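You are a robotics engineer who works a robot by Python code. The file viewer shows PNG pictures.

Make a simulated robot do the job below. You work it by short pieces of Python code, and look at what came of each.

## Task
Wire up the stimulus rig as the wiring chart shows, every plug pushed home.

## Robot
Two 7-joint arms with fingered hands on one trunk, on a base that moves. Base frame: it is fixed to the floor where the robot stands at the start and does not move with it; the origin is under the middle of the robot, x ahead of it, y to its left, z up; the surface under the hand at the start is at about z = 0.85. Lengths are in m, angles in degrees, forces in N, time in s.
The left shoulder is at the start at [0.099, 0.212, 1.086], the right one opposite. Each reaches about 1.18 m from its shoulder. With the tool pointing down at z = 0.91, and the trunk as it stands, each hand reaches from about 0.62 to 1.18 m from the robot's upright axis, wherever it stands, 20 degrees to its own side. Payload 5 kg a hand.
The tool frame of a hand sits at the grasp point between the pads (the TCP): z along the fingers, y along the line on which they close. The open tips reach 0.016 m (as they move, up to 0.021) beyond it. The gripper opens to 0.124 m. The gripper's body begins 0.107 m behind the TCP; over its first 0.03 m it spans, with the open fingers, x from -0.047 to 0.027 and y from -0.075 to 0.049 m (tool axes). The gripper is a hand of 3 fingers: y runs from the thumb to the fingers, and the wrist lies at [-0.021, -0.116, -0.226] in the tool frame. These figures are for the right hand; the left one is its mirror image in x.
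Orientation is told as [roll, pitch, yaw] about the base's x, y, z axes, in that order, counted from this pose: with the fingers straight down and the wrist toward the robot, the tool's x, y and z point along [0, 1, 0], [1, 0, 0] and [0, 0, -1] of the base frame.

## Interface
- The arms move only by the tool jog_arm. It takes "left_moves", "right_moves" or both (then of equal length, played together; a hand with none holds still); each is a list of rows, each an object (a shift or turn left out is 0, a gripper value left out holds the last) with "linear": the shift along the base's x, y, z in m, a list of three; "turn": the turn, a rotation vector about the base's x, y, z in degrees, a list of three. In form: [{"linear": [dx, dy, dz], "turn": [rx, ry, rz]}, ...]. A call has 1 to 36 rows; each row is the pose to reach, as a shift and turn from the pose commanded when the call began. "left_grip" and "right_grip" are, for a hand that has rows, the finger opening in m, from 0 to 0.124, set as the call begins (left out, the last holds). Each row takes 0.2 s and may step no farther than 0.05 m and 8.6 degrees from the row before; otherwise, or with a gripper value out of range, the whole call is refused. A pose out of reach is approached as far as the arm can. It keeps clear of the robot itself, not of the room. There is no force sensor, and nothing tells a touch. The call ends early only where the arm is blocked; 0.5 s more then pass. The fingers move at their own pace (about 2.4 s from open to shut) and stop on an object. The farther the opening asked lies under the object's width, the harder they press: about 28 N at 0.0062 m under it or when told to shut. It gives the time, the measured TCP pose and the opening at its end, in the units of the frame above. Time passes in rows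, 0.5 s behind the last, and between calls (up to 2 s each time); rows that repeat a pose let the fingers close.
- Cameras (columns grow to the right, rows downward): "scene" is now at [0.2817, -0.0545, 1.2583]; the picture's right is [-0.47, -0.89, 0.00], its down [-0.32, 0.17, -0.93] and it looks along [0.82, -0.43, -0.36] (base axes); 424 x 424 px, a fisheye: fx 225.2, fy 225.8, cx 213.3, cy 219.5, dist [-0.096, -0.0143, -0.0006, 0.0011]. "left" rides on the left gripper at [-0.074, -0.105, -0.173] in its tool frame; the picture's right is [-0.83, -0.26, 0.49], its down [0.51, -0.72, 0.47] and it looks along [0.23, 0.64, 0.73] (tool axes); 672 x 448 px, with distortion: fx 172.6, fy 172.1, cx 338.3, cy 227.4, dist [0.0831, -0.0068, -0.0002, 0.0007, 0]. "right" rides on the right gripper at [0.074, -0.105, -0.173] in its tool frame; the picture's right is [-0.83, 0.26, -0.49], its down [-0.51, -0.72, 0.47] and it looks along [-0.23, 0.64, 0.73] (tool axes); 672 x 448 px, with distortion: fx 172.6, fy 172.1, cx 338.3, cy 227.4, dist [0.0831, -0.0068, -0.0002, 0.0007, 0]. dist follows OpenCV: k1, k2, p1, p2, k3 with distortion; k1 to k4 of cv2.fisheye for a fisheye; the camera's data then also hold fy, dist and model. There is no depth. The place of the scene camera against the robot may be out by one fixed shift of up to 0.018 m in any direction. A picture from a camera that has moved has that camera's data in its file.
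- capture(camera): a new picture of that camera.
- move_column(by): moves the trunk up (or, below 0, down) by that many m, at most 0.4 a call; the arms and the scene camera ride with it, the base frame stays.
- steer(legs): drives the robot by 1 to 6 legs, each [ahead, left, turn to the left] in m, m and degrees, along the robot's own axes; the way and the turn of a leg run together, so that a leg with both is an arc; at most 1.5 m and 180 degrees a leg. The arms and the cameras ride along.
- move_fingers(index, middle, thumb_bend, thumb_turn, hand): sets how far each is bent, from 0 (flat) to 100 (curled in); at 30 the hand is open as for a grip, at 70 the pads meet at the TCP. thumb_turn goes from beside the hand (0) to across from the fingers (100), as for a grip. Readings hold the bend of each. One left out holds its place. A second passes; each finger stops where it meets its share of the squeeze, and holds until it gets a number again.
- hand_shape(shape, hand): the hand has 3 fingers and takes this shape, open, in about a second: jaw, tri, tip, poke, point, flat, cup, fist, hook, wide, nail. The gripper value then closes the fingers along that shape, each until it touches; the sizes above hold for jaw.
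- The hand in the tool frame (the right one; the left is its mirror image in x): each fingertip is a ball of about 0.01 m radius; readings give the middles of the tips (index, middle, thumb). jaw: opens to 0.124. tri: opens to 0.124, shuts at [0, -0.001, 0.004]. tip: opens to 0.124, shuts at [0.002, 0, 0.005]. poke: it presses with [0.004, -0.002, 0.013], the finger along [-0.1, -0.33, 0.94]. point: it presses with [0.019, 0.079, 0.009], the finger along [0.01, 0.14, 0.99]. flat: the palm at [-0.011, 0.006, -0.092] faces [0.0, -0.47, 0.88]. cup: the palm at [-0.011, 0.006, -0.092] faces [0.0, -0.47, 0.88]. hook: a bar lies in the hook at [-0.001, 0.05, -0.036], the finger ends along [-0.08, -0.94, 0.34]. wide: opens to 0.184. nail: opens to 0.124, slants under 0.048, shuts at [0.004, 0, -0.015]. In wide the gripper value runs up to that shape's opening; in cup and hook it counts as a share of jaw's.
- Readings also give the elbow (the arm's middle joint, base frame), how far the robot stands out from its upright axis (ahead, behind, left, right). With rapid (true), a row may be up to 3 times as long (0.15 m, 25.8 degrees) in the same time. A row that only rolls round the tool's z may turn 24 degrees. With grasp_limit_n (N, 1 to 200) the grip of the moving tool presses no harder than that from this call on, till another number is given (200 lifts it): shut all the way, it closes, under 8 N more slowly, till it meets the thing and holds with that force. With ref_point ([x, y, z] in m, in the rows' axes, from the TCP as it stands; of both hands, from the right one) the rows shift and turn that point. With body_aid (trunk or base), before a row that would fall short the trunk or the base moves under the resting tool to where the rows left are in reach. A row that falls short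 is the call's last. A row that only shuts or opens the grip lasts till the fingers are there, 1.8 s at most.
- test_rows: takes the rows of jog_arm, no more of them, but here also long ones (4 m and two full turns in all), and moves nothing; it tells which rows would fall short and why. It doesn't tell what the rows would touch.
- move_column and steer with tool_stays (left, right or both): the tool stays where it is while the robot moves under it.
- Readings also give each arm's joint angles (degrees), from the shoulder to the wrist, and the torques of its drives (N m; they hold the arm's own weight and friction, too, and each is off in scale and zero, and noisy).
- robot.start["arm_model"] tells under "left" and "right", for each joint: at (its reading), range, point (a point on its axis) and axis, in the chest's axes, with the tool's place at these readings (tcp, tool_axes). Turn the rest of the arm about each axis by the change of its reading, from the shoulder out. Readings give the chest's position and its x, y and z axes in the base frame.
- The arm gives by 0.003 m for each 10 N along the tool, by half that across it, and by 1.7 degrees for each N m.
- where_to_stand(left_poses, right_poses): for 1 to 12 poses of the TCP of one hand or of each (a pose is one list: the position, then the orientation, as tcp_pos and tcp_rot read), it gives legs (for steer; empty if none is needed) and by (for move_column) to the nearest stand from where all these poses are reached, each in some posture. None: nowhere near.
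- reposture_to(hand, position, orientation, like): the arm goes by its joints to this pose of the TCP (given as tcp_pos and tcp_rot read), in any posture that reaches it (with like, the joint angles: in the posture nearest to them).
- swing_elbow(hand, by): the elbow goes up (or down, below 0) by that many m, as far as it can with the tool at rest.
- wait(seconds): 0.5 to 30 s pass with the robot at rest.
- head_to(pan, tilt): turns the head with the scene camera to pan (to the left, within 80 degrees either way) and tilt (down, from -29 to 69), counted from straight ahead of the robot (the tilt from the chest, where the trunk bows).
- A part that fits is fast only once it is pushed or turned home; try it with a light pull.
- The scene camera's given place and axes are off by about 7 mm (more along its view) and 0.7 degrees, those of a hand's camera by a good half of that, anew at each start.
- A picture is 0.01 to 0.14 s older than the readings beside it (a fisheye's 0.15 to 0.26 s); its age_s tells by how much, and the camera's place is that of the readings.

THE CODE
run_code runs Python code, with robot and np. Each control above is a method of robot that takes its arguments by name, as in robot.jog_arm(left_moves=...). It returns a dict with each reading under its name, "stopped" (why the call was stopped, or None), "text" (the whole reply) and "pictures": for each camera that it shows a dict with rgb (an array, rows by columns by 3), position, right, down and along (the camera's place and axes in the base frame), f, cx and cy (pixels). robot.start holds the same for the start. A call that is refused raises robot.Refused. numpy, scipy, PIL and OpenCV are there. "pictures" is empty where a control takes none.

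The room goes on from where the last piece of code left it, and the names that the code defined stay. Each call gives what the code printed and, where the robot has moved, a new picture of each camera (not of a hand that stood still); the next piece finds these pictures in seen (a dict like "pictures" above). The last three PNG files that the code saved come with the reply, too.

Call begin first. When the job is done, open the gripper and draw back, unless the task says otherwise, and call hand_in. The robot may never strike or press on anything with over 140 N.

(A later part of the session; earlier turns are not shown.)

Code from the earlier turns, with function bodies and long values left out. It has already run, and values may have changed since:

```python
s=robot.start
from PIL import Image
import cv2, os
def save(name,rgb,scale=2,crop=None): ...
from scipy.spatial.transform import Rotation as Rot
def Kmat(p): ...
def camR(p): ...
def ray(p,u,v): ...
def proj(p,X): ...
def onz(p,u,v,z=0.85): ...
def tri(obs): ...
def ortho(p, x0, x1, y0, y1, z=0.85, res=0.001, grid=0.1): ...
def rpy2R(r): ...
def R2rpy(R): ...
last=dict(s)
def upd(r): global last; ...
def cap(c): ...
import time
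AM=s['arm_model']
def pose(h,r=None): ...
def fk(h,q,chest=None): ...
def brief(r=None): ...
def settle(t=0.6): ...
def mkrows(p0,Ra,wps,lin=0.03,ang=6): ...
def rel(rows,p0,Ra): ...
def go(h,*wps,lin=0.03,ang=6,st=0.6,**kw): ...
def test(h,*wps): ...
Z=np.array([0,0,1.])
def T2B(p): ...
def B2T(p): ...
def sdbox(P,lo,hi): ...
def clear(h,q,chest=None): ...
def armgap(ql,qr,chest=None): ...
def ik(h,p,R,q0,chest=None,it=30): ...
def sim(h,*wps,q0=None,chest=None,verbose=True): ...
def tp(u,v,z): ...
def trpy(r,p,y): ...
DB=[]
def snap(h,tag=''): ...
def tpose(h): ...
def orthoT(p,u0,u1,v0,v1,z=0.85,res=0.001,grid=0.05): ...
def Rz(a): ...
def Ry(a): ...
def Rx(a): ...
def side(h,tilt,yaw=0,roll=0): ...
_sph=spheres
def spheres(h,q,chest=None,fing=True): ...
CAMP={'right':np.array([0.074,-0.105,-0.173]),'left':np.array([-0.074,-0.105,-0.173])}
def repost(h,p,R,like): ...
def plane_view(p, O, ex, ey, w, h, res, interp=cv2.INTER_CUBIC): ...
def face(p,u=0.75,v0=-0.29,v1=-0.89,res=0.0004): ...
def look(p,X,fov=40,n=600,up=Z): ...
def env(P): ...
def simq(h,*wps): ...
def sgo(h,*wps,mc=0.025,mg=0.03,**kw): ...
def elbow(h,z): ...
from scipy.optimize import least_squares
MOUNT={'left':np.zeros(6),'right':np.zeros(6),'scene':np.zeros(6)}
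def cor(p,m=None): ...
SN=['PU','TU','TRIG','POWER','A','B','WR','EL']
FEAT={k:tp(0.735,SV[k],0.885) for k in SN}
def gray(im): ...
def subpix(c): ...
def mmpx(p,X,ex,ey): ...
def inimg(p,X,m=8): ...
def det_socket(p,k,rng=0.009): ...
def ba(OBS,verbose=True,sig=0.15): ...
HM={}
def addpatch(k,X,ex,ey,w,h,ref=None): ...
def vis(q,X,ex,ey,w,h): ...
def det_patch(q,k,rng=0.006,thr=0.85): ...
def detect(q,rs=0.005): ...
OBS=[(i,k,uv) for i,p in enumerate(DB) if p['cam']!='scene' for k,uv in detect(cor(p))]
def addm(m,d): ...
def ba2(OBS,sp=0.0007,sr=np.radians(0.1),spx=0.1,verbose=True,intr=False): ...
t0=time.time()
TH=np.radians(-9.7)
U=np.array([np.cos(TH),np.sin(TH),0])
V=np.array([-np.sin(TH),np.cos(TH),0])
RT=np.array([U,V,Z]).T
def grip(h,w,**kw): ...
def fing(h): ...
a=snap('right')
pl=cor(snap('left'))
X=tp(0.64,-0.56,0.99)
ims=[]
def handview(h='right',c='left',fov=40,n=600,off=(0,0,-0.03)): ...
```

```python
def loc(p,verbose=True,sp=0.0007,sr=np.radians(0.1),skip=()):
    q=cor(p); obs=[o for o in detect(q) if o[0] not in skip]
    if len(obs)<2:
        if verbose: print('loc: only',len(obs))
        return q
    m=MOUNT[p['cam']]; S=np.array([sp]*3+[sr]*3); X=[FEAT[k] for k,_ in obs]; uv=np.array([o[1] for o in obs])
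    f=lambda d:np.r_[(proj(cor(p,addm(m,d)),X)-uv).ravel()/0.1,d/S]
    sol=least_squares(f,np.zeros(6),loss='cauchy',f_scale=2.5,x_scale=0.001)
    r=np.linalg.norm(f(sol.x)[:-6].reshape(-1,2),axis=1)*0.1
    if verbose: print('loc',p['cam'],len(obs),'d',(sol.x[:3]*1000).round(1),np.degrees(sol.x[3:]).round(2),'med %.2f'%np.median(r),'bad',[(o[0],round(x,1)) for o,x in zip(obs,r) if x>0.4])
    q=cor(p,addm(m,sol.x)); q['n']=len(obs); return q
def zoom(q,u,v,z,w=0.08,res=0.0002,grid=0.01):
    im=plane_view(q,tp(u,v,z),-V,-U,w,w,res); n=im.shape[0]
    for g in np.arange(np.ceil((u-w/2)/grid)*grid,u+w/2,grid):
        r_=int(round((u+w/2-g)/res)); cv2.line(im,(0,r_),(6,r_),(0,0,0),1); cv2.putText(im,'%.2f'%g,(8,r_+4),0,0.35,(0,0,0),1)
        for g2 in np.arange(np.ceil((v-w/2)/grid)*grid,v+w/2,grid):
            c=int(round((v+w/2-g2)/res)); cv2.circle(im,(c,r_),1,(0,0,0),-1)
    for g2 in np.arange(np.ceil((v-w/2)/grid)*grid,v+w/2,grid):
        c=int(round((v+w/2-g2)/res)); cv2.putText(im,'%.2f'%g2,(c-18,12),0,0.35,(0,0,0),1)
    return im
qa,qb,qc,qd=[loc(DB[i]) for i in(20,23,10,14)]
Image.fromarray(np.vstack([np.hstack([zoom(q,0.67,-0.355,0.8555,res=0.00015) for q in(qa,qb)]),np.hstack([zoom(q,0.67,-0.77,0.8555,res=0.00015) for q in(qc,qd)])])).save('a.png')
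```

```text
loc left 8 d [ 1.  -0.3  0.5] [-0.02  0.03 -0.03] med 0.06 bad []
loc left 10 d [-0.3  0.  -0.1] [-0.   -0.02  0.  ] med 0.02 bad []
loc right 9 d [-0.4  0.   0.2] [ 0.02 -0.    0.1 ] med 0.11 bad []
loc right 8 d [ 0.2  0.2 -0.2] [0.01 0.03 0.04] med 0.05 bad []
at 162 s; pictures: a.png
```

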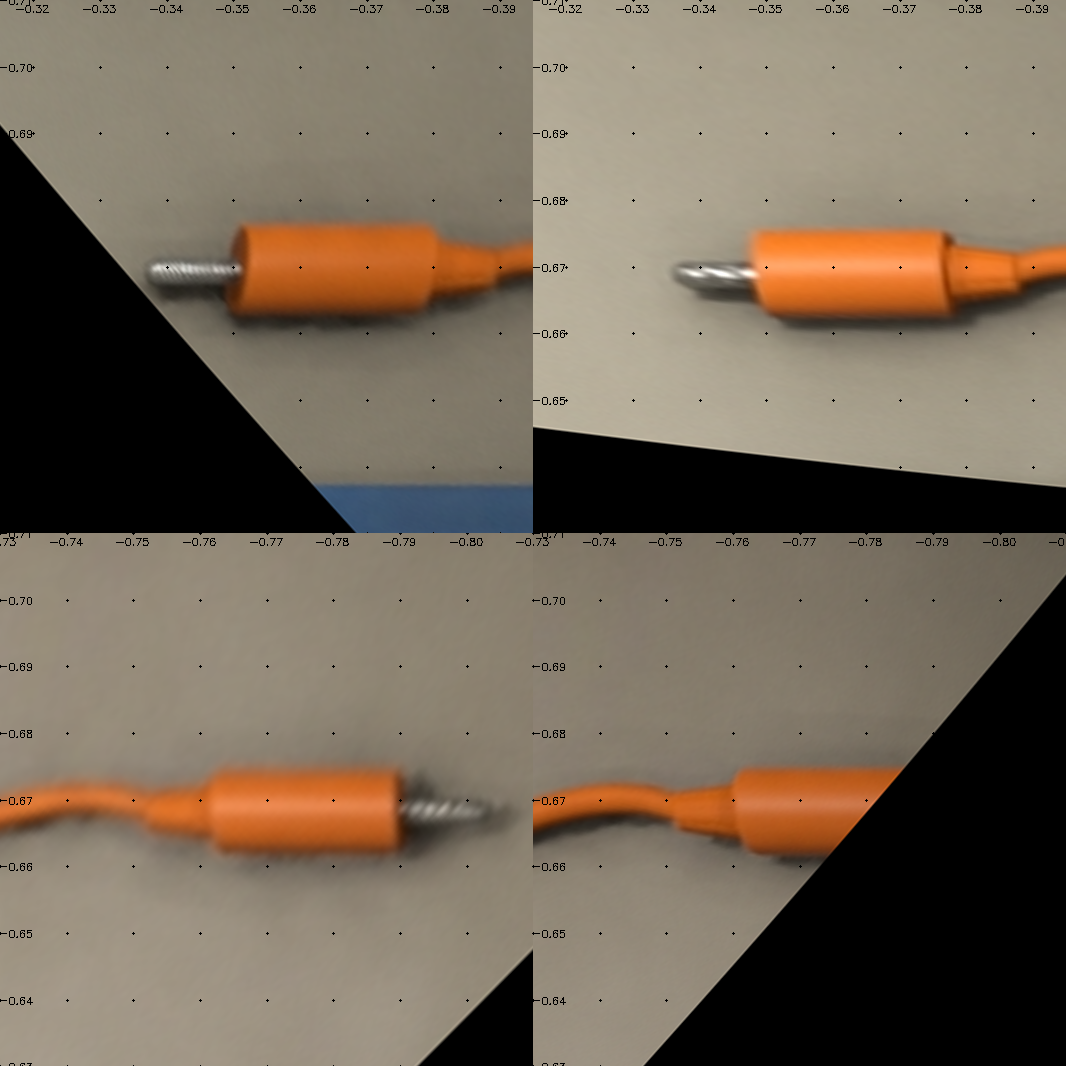

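```python
PIN={'right':np.array([0.002,0,0.0045]),'left':np.array([-0.002,0,0.0045])}
def G(h,heading,tilt,pitch=0,roll=0):
    sg=1 if h=='right' else -1
    return RT@Rz(heading)@Ry(-tilt-pitch)@Rx(sg*roll)@rpy2R([0,0,sg*90])
def at(h,uvz,R,pt=None):
    return (T2B(uvz)-R@(PIN[h] if pt is None else pt),R)
def tips(h):
    t,R=pose(h); return np.array([B2T(t+R@np.array(f)) for f in last[h+'_fingertips']])
sgo('left',(tp(0.70,-0.32,1.08),side('left',55,-10)))
upd(robot.hand_shape(shape='tip',hand='right')); grip('right',0.032)
Rg=G('right',-90,25)
elbow('right',1.10)
sim('right',at('right',[0.6685,-0.773,0.90],Rg),at('right',[0.6685,-0.773,0.8605],Rg),at('right',[0.66,-0.70,0.92],G('right',-45,25)),at('right',[0.72,-0.504,0.887],G('right',0,25)))
```

```text
left [ 0.6989 -0.3206  1.0791] [ 54.9   0.1 -80. ] q [80.3, 60.2, -44.4, 118.9, 59.9, -48.7, -46.0] elz 1.0943 (0.162, 'knuckle', 'chart')
 sim err 0.0000 clear (0.013, 'knuckle', 'boxes') gap (0.151, 'palm', 'cam') q [ 95.  45. -76. 112.  31. -96.  53.] elbow [ 0.15 -1.12  1.1 ]
 sim err 0.0000 clear (-0.001, 'knuckle', 'boxes') gap (0.248, 'knuckle', 'cam') q [ 93.  45. -77. 111.  28. -93.  54.] elbow [ 0.14 -1.12  1.08]
 sim err 0.0000 clear (0.003, 'knuckle', 'boxes') gap (0.236, 'knuckle', 'palm') q [ 99.  51. -78. 118.  42. -66.  19.] elbow [ 0.12 -1.15  1.13]
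 sim err 0.0000 clear (0.021, 'knuckle', 'boxes') gap (0.106, 'knuckle', 'palm') q [103.  33. -84.  95.  76. -45. -36.] elbow [ 0.23 -1.05  1.12]
at 170 s; pictures: scene, right, left
```

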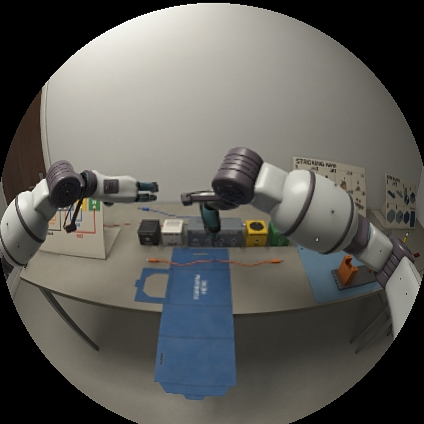

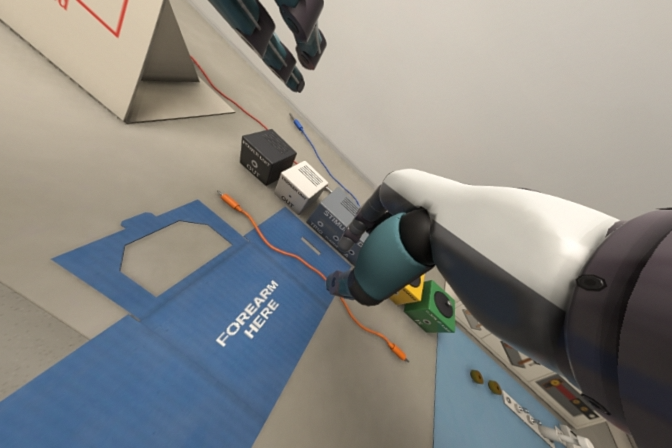

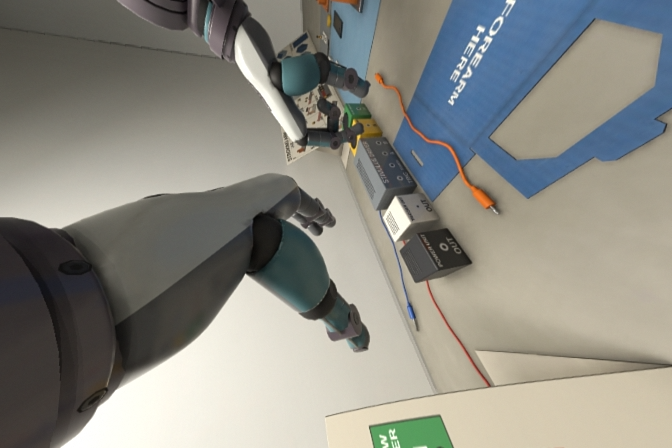

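```python
def spheres(h,q,chest=None,fing=True):
    S=_sph(h,q,chest); t,R,_,_=fk(h,q,chest); m=np.array([1,1,1.]) if h=='right' else np.array([-1,1,1.])
    e=max(0,last[h+'_grip_width']-0.012)/2
    for x,r_ in(([0.008,0.044+0.5*e,-0.042],0.013),([-0.016,0.044+0.5*e,-0.042],0.013),([0.008,0.044+0.1*e,-0.09],0.015),([0.003,-0.058-0.3*e,-0.06],0.018)): S.append(('knuckle',t+R@(np.array(x)*m),r_))
    return S
sgo('right',at('right',[0.66,-0.773,0.96],Rg),at('right',[0.6685,-0.773,0.89],Rg),mc=0.012)
q=loc(snap('right')); fing('right'); print(tips('right'))
ql=loc(snap('left'))
Image.fromarray(np.hstack([zoom(q,0.67,-0.77,0.856,res=0.00015),look(q,tp(0.6685,-0.773,0.87),40,533)])).save('a.png')
```

```text
right [ 0.6675 -0.7724  0.8955] [-25.1   0.1  -0.2] q [94.6, 45.3, -76.4, 111.9, 30.1, -95.2, 53.3] elz 1.0969 (0.018, 'knuckle', 'boxes')
loc right 6 d [ 0.6  1.1 -1.5] [ 0.12 -0.01 -0.  ] med 0.11 bad []
right tip 0.0277 [59.0, 93.0, 61.0, 100.0] [[0.0015, 0.0261, 0.0048], [-0.0131, -0.0041, -0.0563], [0.0001, -0.0263, 0.0047]]
[[ 0.6936 -0.7731  0.8905]
 [ 0.6635 -0.7603  0.952 ]
 [ 0.6412 -0.7742  0.8912]]
loc left 7 d [ 1.4 -0.9 -0.4] [0.   0.   0.12] med 0.11 bad [('flap3', np.float64(0.7))]
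at 173 s; pictures: scene, right, a.png
```

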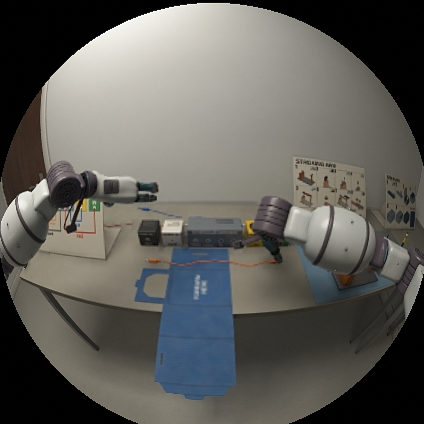

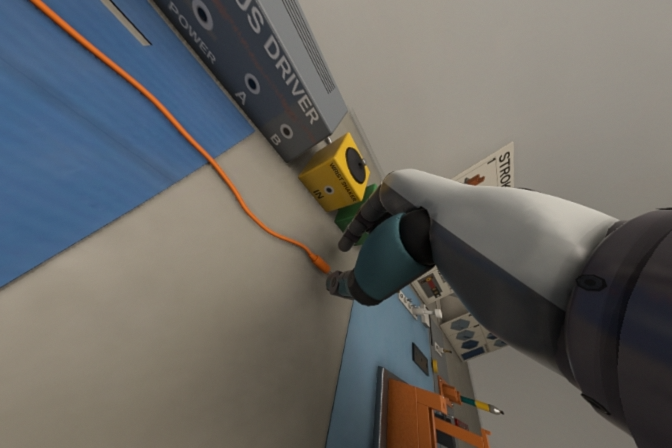

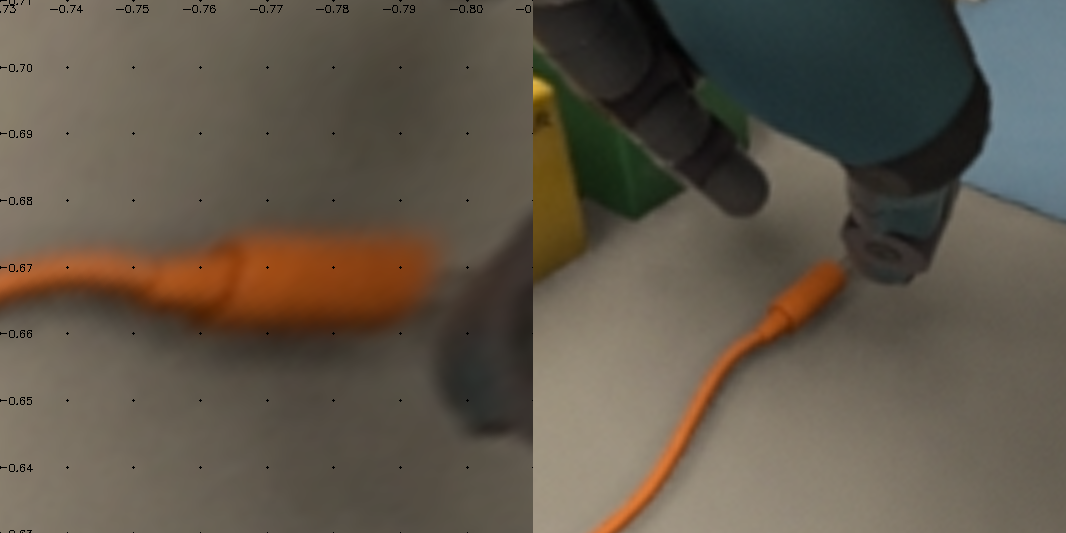

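```python
NOM={}
for h in('left','right'):
    ps=[p for p in DB if p['cam']==h]
    Rn=Rot.from_matrix([p['tool'][1].T@camR(p) for p in ps]).mean().as_matrix()
    pn=np.mean([(p['position']-p['tool'][0])@p['tool'][1] for p in ps],0); print(h,pn,len(ps))
    NOM[h]=(0.5*(pn+CAMP[h]),Rn)
def toolof(q):
    h=q['cam']; pn,Rn=NOM[h]; m=MOUNT[h]
    pc=pn+Rn@m[:3]; Rc=Rn@Rot.from_rotvec(m[3:6]).as_matrix()
    R=camR(q)@Rc.T; return q['position']-R@pc,R
def jog(h,duvz=(0,0,0),turn=(0,0,0),step=0.005,ang=3,st=0.6,about=None,**kw):
    d=T2B(duvz); tv=T2B(turn); n=max(1,int(np.ceil(max(np.linalg.norm(d)/step,np.linalg.norm(tv)/ang))))
    assert n<=36
    if about is not None: kw['ref_point']=[float(x) for x in about-pose(h)[0]]
    r=upd(robot.jog_arm(**{h+'_moves':[{'linear':[float(x) for x in d*i/n],'turn':[float(x) for x in tv*i/n]} for i in range(1,n+1)]},**kw))
    if st: settle(st)
    return r
t,R=toolof(q); print(B2T(t+R@PIN['right']), B2T(pose('right')[0]+pose('right')[1]@PIN['right']))
print(last['right_joint torques'])
jog('right',(0.0005,0.0005,-0.024)); print(tips('right'),last['right_joint torques'])
for i in range(3):
    jog('right',(0,0,-0.002)); print(tips('right')[[0,2]].ravel(),last['right_joint torques'])
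q=loc(snap('right')); t,R=toolof(q); print(B2T(t+R@PIN['right']))
Image.fromarray(look(q,tp(0.6685,-0.773,0.86),30,700)).save('a.png')
```

```text
left [-0.0736 -0.1045 -0.1737] 19
right [ 0.074  -0.1046 -0.1723] 16
[ 0.6664 -0.7725  0.89  ] [ 0.6675 -0.7725  0.8906]
[36.77, 3.83, 21.63, 4.35, -1.76, 0.12, 0.09]
[[ 0.6938 -0.7721  0.8661]
 [ 0.6637 -0.7593  0.9276]
 [ 0.6414 -0.7731  0.8668]] [36.67, 3.34, 21.24, 4.06, -1.73, 0.05, 0.27]
[ 0.6929 -0.774   0.8646  0.6405 -0.775   0.8653] [36.36, 3.65, 21.46, 4.39, -1.72, 0.06, 0.13]
[ 0.6926 -0.7739  0.8613  0.6409 -0.7746  0.8628] [36.18, 3.81, 20.83, 4.89, -1.5, -0.07, 0.14]
[ 0.6928 -0.7735  0.8613  0.6414 -0.7733  0.8628] [32.78, 2.99, 18.45, 4.02, -1.02, 0.38, 0.34]
loc right 4 d [ 0.2  0.7 -1.3] [-0.    0.02  0.  ] med 0.05 bad []
[ 0.667  -0.7726  0.8619]
at 178 s; pictures: scene, right, a.png
```

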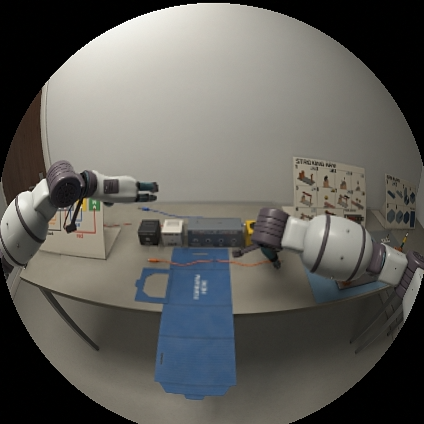

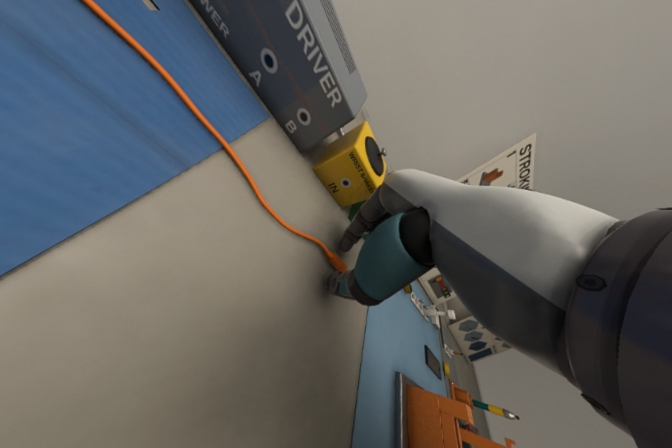

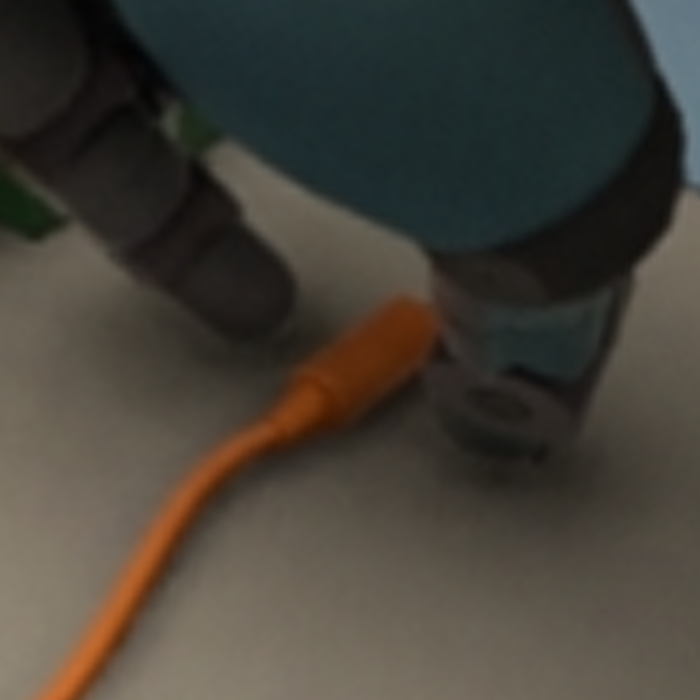

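```python
jog('right',(0.001,0,0.0005))
grip('right',0.0,grasp_limit_n=10); settle(1.0); fing('right'); print(tips('right')[[0,2]].ravel(),last['right_joint torques'])
q=loc(snap('right')); i1=look(q,tp(0.6685,-0.773,0.86),25,600)
jog('right',(0,0,0.024),step=0.004); fing('right')
q=loc(snap('right')); i2=look(q,tp(0.6685,-0.773,0.884),25,600)
Image.fromarray(np.hstack([i1,i2])).save('a.png')
```

```text
right tip 0.0 [68.0, 97.0, 70.0, 100.0] [[0.0028, 0.0099, 0.0051], [-0.0129, -0.0046, -0.0635], [0.0004, -0.0102, 0.003]]
[ 0.6796 -0.7722  0.8616  0.6594 -0.7734  0.8645] [32.9, 3.69, 19.0, 4.35, -0.71, 0.01, 0.16]
loc right 4 d [-0.4  0.3 -1.3] [ 0.04  0.02 -0.09] med 0.05 bad []
right tip 0.0 [71.0, 100.0, 71.0, 100.0] [[0.0043, 0.005, 0.0036], [-0.0127, -0.0024, -0.0718], [-0.0003, -0.0073, 0.0024]]
loc right 5 d [0.6 1.2 0.3] [-0.05  0.05  0.02] med 0.06 bad []
at 184 s; pictures: scene, right, a.png
```

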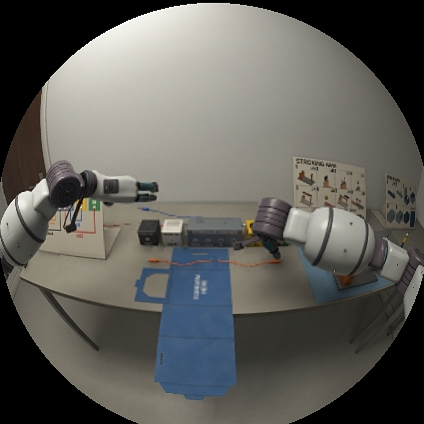

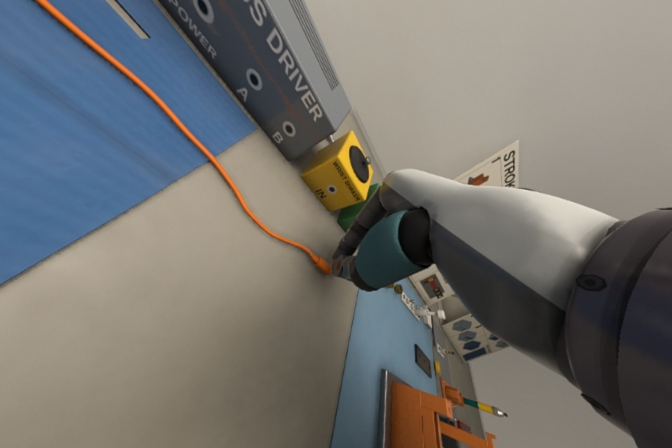

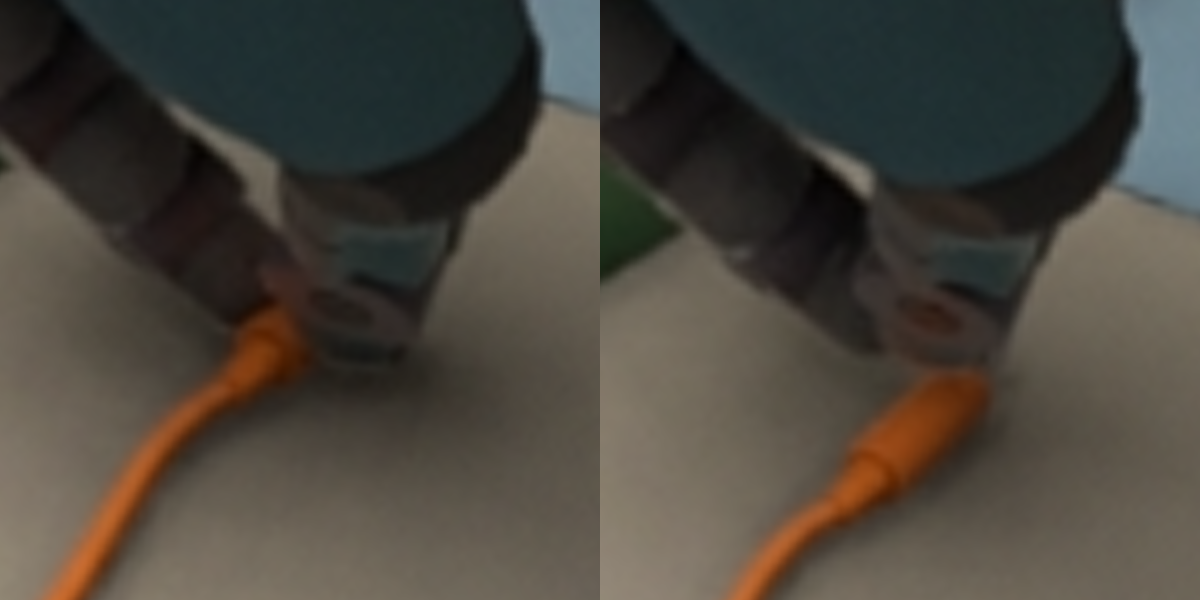

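```python
jog('right',(0,0,0.02))
upd(robot.hand_shape(shape='nail',hand='right')); fing('right')
```

```text
right nail 0.1134 [32.0, 94.0, 32.0, 99.0] [[-0.0009, 0.0698, 0.0044], [-0.0131, -0.0033, -0.0576], [0.0014, -0.0671, 0.0046]]
at 187 s; pictures: scene, right
```

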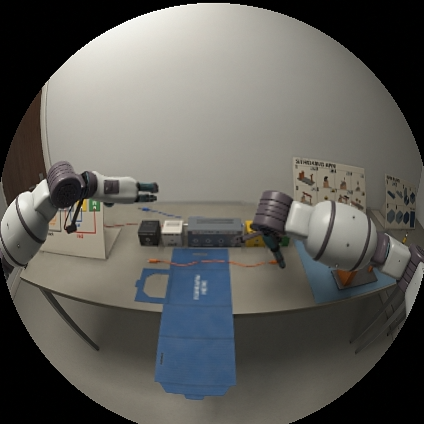

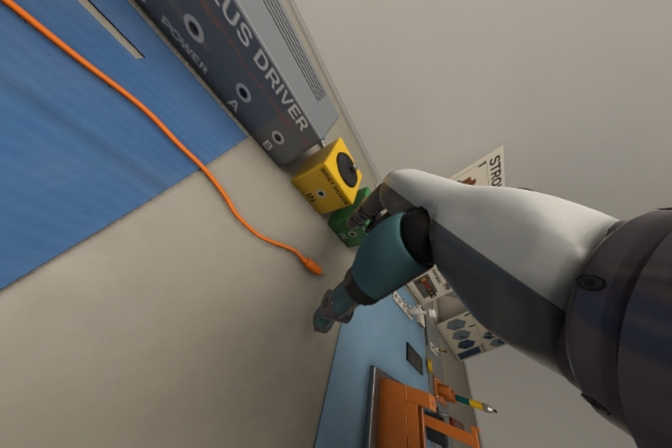

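```python
print(tips('right'),last['right_joint torques'])
grip('right',0.024,grasp_limit_n=5); fing('right')
q=loc(snap('right'))
for k in('A','B','WR','EL'):
    o=det_socket(q,k)
    if o: print(k,o[0]-proj(q,FEAT[k])[0],o[1:])
Image.fromarray(np.hstack([zoom(q,0.67,-0.77,0.856,res=0.00015),look(q,tp(0.7,-0.773,0.87),40,533)])).save('a.png')
print(tips('right'))
```

```text
[[ 0.7399 -0.7754  0.904 ]
 [ 0.667  -0.7599  0.9654]
 [ 0.603  -0.7729  0.9031]] [37.38, 2.93, 20.94, 4.24, -1.76, 0.15, 0.2]
right nail 0.0234 [72.0, 93.0, 50.0, 100.0] [[0.0053, 0.0226, -0.0138], [-0.013, -0.0048, -0.0568], [0.0032, -0.0234, -0.017]]
loc right 6 d [-0.7  0.7 -1.4] [-0.   -0.08 -0.01] med 0.05 bad []
A [-0.0072  0.019 ] (np.float64(1.2614578373762193), 0.9402549266815186)
B [-0.0348  0.0118] (np.float64(1.454717758992923), 0.9484767913818359)
WR [-0.0502  0.0248] (np.float64(1.9162757460749709), 0.9595239162445068)
[[ 0.6928 -0.7619  0.9179]
 [ 0.6655 -0.7601  0.9647]
 [ 0.6468 -0.7622  0.9218]]
at 191 s; pictures: scene, right, a.png
```

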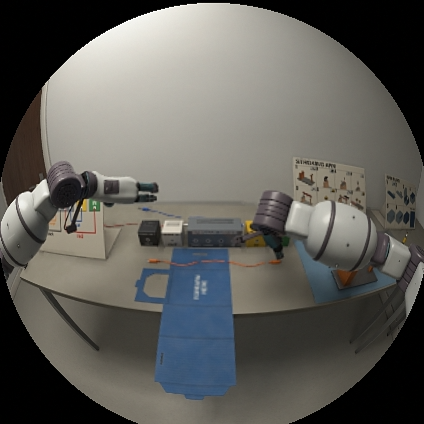

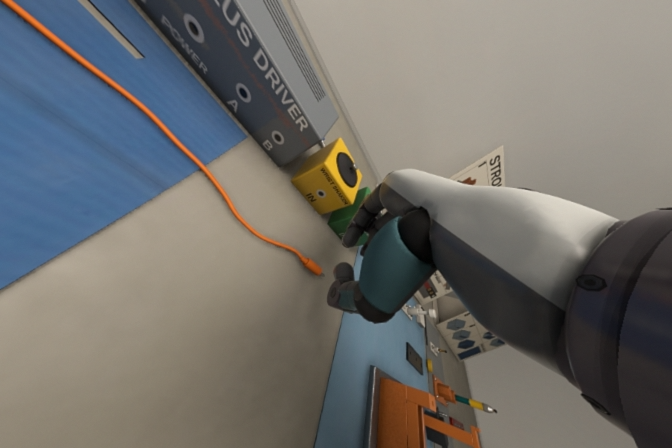

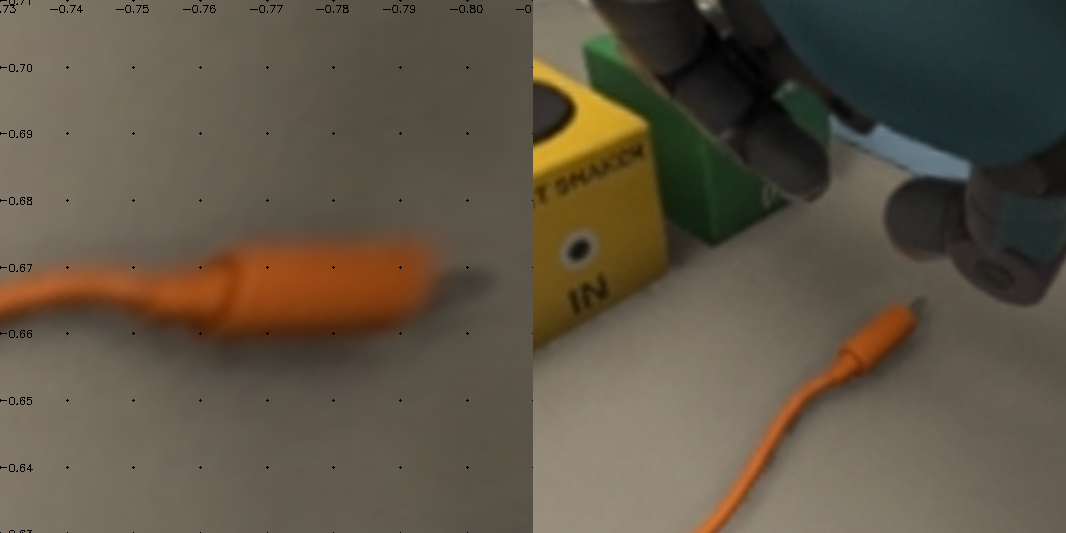

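```python
NAIL={'right':np.array([0.004,0,-0.0155]),'left':np.array([-0.004,0,-0.0155])}
def tq(h): return np.array(last[h+'_joint torques'])
def force(h,t0,pt=None):
    t,R,pts,ax=fk(h,last[h+'_joint angles']); x=t+R@(NAIL[h] if pt is None else pt)
    J=np.cross(ax,x-pts); W=np.array([1,1,1,1.3,3,3,3.])
    F=np.linalg.lstsq(J*W[:,None],(tq(h)-t0)*W,rcond=None)[0]
    return -B2T(F)   # force on the hand, table frame
def pinch(h,q=None,pt=None):
    t,R=toolof(q) if q is not None else pose(h); return B2T(t+R@(NAIL[h] if pt is None else pt))
def touch(h,maxd=0.012,stp=0.0015,thr=3.5):
    t0=tq(h)
    for i in range(int(maxd/stp)):
        jog(h,(0,0,-stp),st=0.5); F=force(h,t0); print('  ',pinch(h),F.round(1))
        if F[2]>thr: return True
    return False
c=pinch('right',q); print(c)
jog('right',(0.667-c[0],-0.773-c[1],0.885-c[2]))
jog('right',(0,0,-0.016),step=0.004)
print(touch('right'))
q=loc(snap('right')); print(pinch('right',q)); i0=look(q,tp(0.667,-0.773,0.86),25,500)
grip('right',0.0,grasp_limit_n=5); settle(1.0); fing('right')
q=loc(snap('right')); i1=look(q,tp(0.667,-0.773,0.86),25,500)
jog('right',(0,0,0.024),step=0.008); fing('right')
q=loc(snap('right')); i2=look(q,tp(0.667,-0.773,0.884),25,500)
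Image.fromarray(np.hstack([i0,i1,i2])).save('a.png')
```

```text
[ 0.6685 -0.7627  0.921 ]
   [ 0.6684 -0.7735  0.8679] [ 1.   0.1 -0.7]
   [ 0.669  -0.773   0.8672] [-0.2  0.4  0. ]
   [ 0.6683 -0.7735  0.8665] [ 1.4  0.  -1.6]
   [ 0.6695 -0.7734  0.8641] [ 1.7  0.3 -1. ]
   [ 0.6678 -0.7717  0.8631] [ 0.4 -0.2 -1.2]
   [ 0.668  -0.7718  0.8622] [ 0.9 -0.2  1.2]
   [ 0.6679 -0.7719  0.862 ] [ 1.3 -1.   3.8]
True
loc right 4 d [-0.7  0.8  0.7] [-0.03 -0.04 -0.03] med 0.08 bad []
[ 0.6674 -0.7719  0.8617]
right nail 0.0065 [74.0, 99.0, 50.0, 100.0] [[0.0065, 0.0109, -0.0152], [-0.0129, -0.0042, -0.0679], [0.0034, -0.016, -0.0168]]
loc right 4 d [ 0.2  0.5 -0.1] [-0.02  0.06 -0.03] med 0.08 bad []
right nail 0.0044 [74.0, 98.0, 50.0, 100.0] [[0.0064, 0.011, -0.0138], [-0.0125, -0.004, -0.0648], [0.0031, -0.0158, -0.0158]]
loc right 4 d [ 0.6  0.1 -2.1] [ 0.05  0.07 -0.02] med 0.04 bad []
at 207 s; pictures: scene, right, a.png
```

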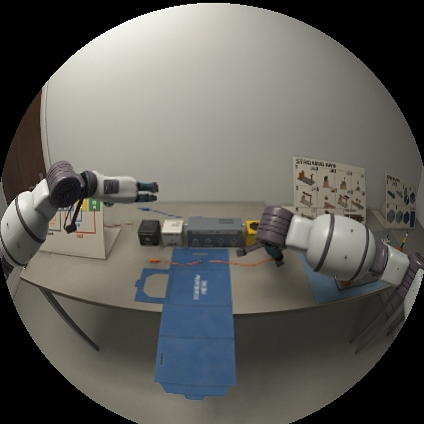

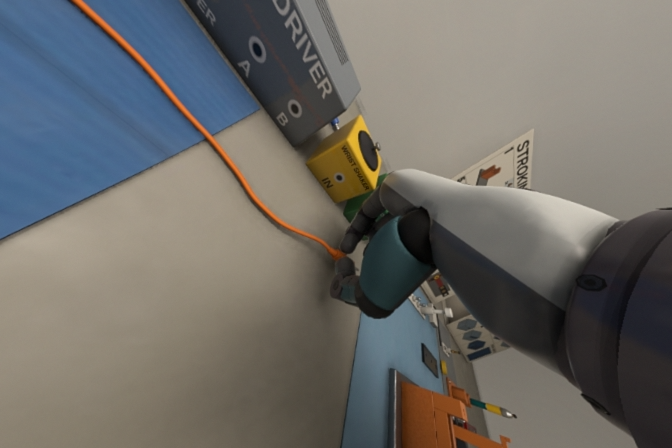

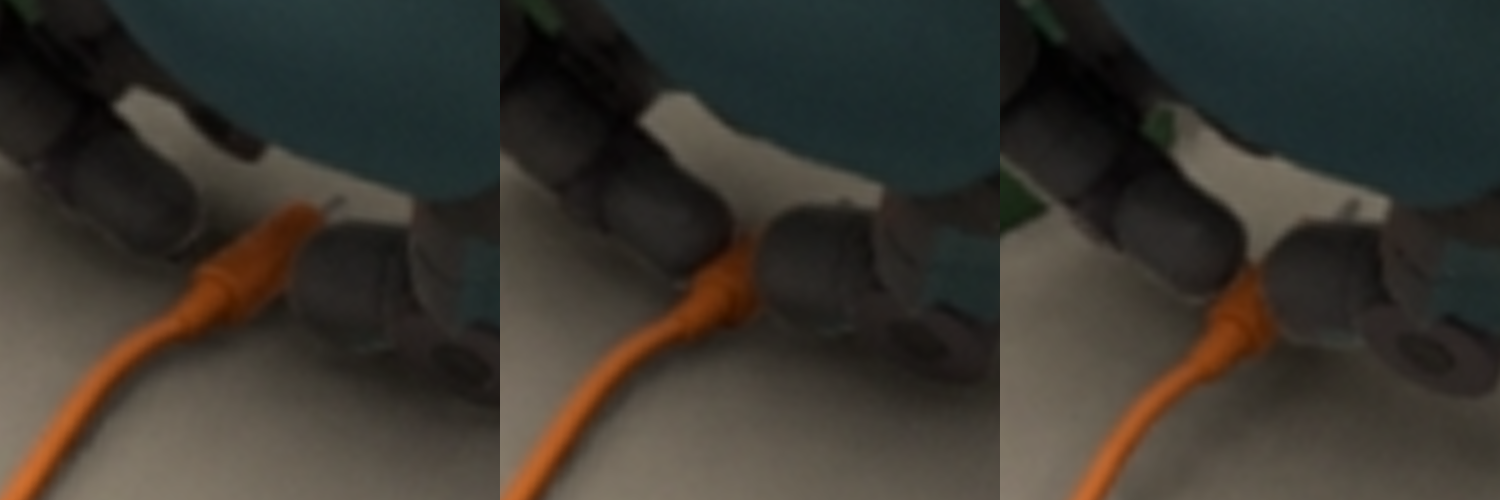

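```python
settle(3); fing('right')
q=cor(snap('right')); t,R=pose('right'); i0=look(q,t+R@NAIL['right'],25,500,up=-R[:,2])
sim('right',at('right',[0.66,-0.70,0.895],G('right',-45,25),NAIL['right']),at('right',[0.67,-0.60,0.895],G('right',0,25),NAIL['right']))
Image.fromarray(i0).save('a.png')
```

```text
right nail 0.0044 [74.0, 98.0, 50.0, 100.0] [[0.0064, 0.011, -0.0138], [-0.0125, -0.004, -0.0648], [0.0031, -0.0158, -0.0158]]
 sim err 0.0000 clear (0.022, 'knuckle', 'boxes') gap (0.253, 'knuckle', 'palm') q [ 96.  51. -80. 115.  39. -62.  20.] elbow [ 0.11 -1.15  1.11]
 sim err 0.0000 clear (0.039, 'knuckle', 'boxes') gap (0.175, 'knuckle', 'palm') q [103.  45. -87. 103.  79. -42. -40.] elbow [ 0.16 -1.12  1.14]
at 210 s; pictures: scene, a.png
```

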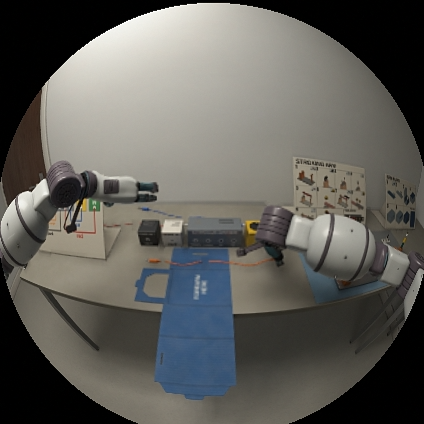

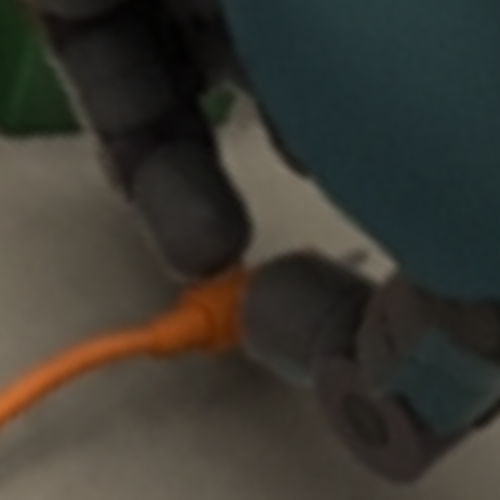

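```python
N=NAIL['right']
sgo('right',at('right',[0.645,-0.74,0.895],G('right',-50,25),N),at('right',[0.67,-0.62,0.895],G('right',0,25),N),mc=0.012,lin=0.015,ang=4); fing('right')
for w in [(tp(0.78,-0.50,1.0),side('left',75,-10)),(tp(0.78,-0.52,0.99),side('left',80,-20)),(tp(0.76,-0.50,0.98),side('left',80,0))]:
    print(simq('left',w),B2T(w[0]+w[1]@CAMP['left']))
```

```text
resid right [-0.0001  0.0026  0.    ] [ 0.1971 -0.034   0.2   ]
right [ 0.6807 -0.6225  0.8826] [-25.    0.2  89.8] q [103.1, 46.7, -87.0, 103.8, 80.8, -41.6, -41.4] elz 1.1414 (0.054, 'knuckle', 'table')
right nail 0.0041 [75.0, 97.0, 50.0, 100.0] [[0.0064, 0.011, -0.0138], [-0.0125, -0.004, -0.0648], [0.003, -0.015, -0.0155]]
(array([ 71.4898,  34.8672, -49.5074, 110.1396,  14.096 , -41.2655, -39.5941]), np.float64(7.489849837239466e-06), (0.07, 'knuckle', 'boxes'), (0.034, 'knuckle', 'palm')) [ 0.5783 -0.4289  0.9733]
(array([ 68.6592,  28.0141, -50.8075, 109.3239,  -7.3798, -49.1842, -30.0312]), np.float64(2.5064964122325032e-05), (0.056, 'fore', 'table'), (0.01, 'palm', 'palm')) [ 0.5719 -0.484   0.9472]
(array([ 67.741 ,  39.3504, -49.4307, 110.3298,  22.1262, -26.843 , -50.8239]), np.float64(1.3071126762534745e-05), (0.053, 'knuckle', 'boxes'), (0.007, 'knuckle', 'palm')) [ 0.5768 -0.395   0.9372]
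at 216 s; pictures: scene, right
```

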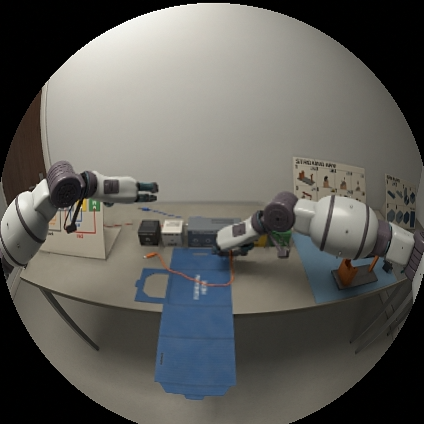

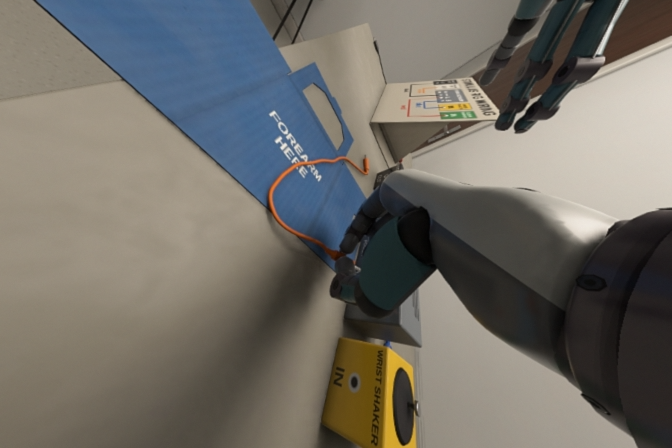

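```python
upd(robot.hand_shape(shape='nail',hand='left')); grip('left',0.024,grasp_limit_n=5); fing('left')
def campose(h,c,R): return (T2B(c)-R@CAMP[h],R)
for c,R in [([0.66,-0.45,0.94],side('left',80,-15)),([0.66,-0.47,0.93],side('left',90,-25)),([0.68,-0.46,0.94],side('left',90,-15))]:
    w=campose('left',c,R); print(simq('left',w),B2T(w[0]))
```

```text
left nail 0.0254 [72.0, 93.0, 50.0, 100.0] [[-0.0056, 0.0223, -0.014], [0.0131, -0.0048, -0.057], [-0.0031, -0.0223, -0.0175]]
(array([ 72.3002,  26.6073, -48.0948,  96.1366,   3.9802, -35.2823, -39.7264]), np.float64(1.606841280257817e-05), (0.049, 'knuckle', 'boxes'), (0.059, 'wrist', 'palm')) [ 0.8642 -0.504   0.9828]
(array([ 68.7949,  22.4438, -46.2572,  96.7139, -20.4283, -39.9349, -30.3985]), np.float64(5.234453433078734e-05), (0.028, 'fore', 'table'), (0.034, 'wrist', 'palm')) [ 0.8612 -0.492   1.004 ]
(array([ 70.2241,  23.2135, -45.1852,  94.757 ,  -7.1279, -29.854 , -40.6015]), np.float64(4.55328523836058e-05), (0.038, 'fore', 'table'), (0.05, 'wrist', 'palm')) [ 0.8743 -0.5166  1.014 ]
at 220 s; pictures: scene, left
```

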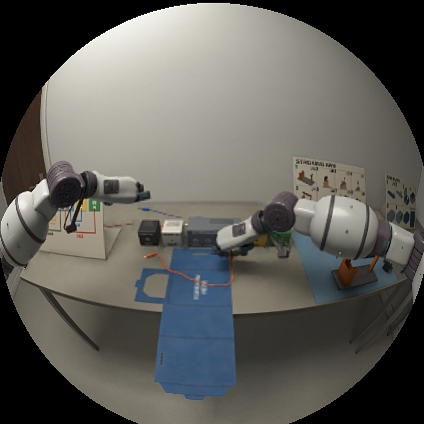

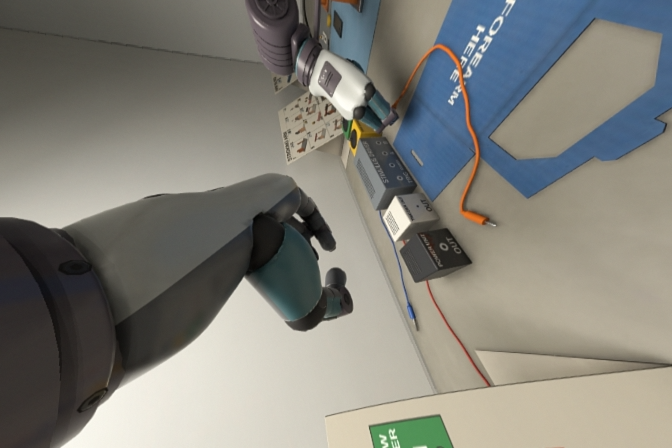

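```python
def predcam(h,t,R):
    p={k:v for k,v in s['pictures'][h].items()}; pn,Rn=NOM[h]; p['position']=t+R@pn; p['right'],p['down'],p['along']=(R@Rn).T; p['cam']=h; return cor(p)
w=campose('left',[0.665,-0.45,0.945],side('left',78,-8))
print(proj(predcam('left',*w),[tp(0.68,-0.62,0.89),FEAT['A'],FEAT['POWER'],FEAT['TRIG']]))
elbow('left',1.16)
sgo('left',(w[0]+[0,0,0.05],w[1]),w,lin=0.02)
ql=loc(snap('left'))
X=T2B(pinch('right'))
Image.fromarray(look(ql,X,40,900)).save('a.png')
```

```text
[[344.4102 -92.7635]
 [387.3876  94.9848]
 [418.5453 123.9945]
 [467.2677 166.787 ]]
left [ 0.861  -0.5292  0.981 ] [ 77.7   0.1 -81.9] q [81.3, 31.6, -60.6, 95.2, 10.2, -29.9, -32.9] elz 0.9933 (0.049, 'knuckle', 'boxes')
loc left 9 d [ 0.5  0.8 -0.4] [-0.06  0.09  0.03] med 0.08 bad []
at 226 s; pictures: scene, left, a.png
```

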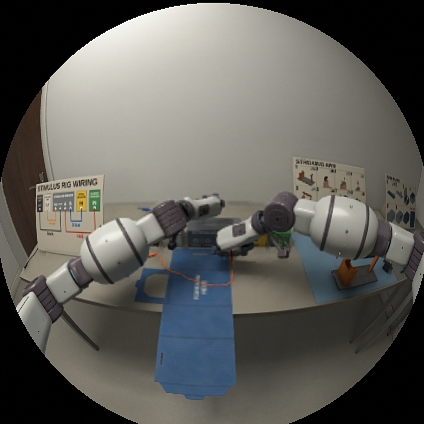

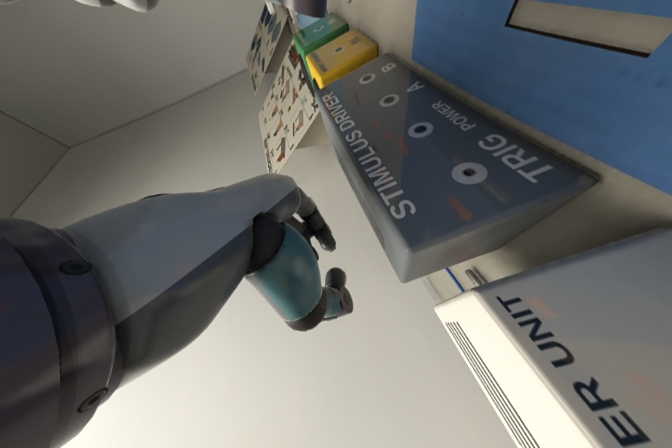

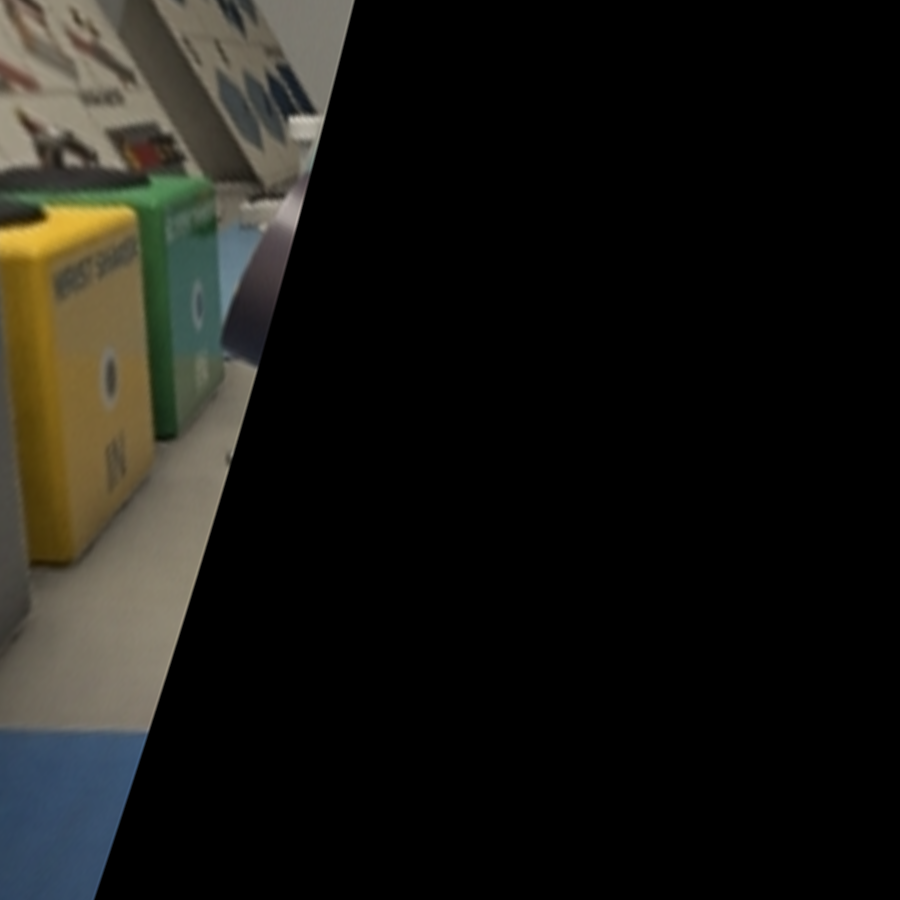

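```python
def sph_arr(h,q):
    S=spheres(h,q); t,R,_,_=fk(h,q)
    for f in last[h+'_fingertips']: S.append(('tip',t+R@np.array(f),0.012))
    return np.array([x[1] for x in S]),np.array([x[2] for x in S])
def find_view(h,targets,cdes,n=500,mc=0.028,mg=0.03,others=None,seed=0,wpos=1.0,verbose=True,ming=25):
    rng=np.random.default_rng(seed); o='left' if h=='right' else 'right'
    OS=[sph_arr(o,q) for q in (others or [last[o+'_joint angles']])]
    OP=np.vstack([a for a,b in OS]);OR=np.concatenate([b for a,b in OS])
    q0=np.array(last[h+'_joint angles']); R_now=pose(h)[1]; rg=np.array(AM[h]['range'])
    targets=np.array(targets)
    def ev(x):
        R=side(h,x[3],x[4],x[5]); t,_=campose(h,x[:3],R); pc=predcam(h,t,R); uv=proj(pc,targets)
        m=np.min([uv[:,0],672-uv[:,0],uv[:,1],448-uv[:,1]])
        if m<-200: return 50,None
        pen=max(0,ming-m)*0.004
        if m>0 and HMV[h][uv[:,1].astype(int),uv[:,0].astype(int)].any(): pen+=0.3
        if pen>0.5: return 10+pen,None
        q,e=ik(h,t,R,q0); P,r=sph_arr(h,q)
        c=min((d-r).min() for d in env(P).values()); g=(np.linalg.norm(P[:,None]-OP[None],axis=2)-r[:,None]-OR[None]).min()
        pen+=20*e+8*max(0,mc-c)+8*max(0,mg-g)+0.003*max(0,18-abs(q[5]))+0.003*np.maximum(0,6-np.minimum(q-rg[:,0],rg[:,1]-q)).sum()
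        rot=np.linalg.norm(Rot.from_matrix(R@R_now.T).as_rotvec())
        return pen+wpos*np.linalg.norm(x[:3]-cdes)+0.01*rot,(t,R,q,c,g,uv)
    cands=[]
    for i in range(n//3):
        x=np.r_[np.array(cdes)+rng.normal(0,0.015,3),rng.uniform(0,100),rng.uniform(-70,40),rng.uniform(-40,40)]
        cands.append((ev(x)[0],i,x))
    cands.sort(); res=[]
    for c,_,x in cands[:2]:
        for i in range(n//3):
            sg=1-0.8*i/(n//3); y=x+rng.normal(0,1,6)*np.array([0.012]*3+[7]*3)*sg*(rng.random(6)<0.6); c2=ev(y)[0]
            if c2<c: c,x=c2,y
        res.append((c,tuple(x)))
    c,x=min(res); x=np.array(x); t,R,q,cl,g,uv=ev(x)[1]
    if verbose: print('view',x.round(3),'cost %.3f clear %.3f gap %.3f'%(c,cl,g),'q',q.round(),'uv',uv.round().tolist())
    return t,R
HMV={h:cv2.dilate(HM[h],np.ones((15,15),np.uint8)) for h in HM}
t0=time.time()
X=T2B(pinch('right'))
w=find_view('left',[X+U*0.04,X-U*0.04,X-Z*0.03],[0.68,-0.48,0.925]); print(time.time()-t0)
print(simq('left',w))
```

```text
view [ 0.696 -0.469  0.952 59.619  4.515 26.618] cost 0.041 clear 0.029 gap 0.031 q [ 124.   26. -123.   81.   46.   25.  -14.] uv [[407.0, 172.0], [423.0, 30.0], [458.0, 107.0]]
4.058170557022095
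(array([ 128.1466,   23.0155, -130.3781,   81.0119,   56.8821,   29.1252,  -20.6599]), np.float64(0.00016236249247946502), (0.034, 'knuckle', 'boxes'), (0.031, 'knuckle', 'wrist'))
at 226 s; pictures: none, as the robot has not moved
```

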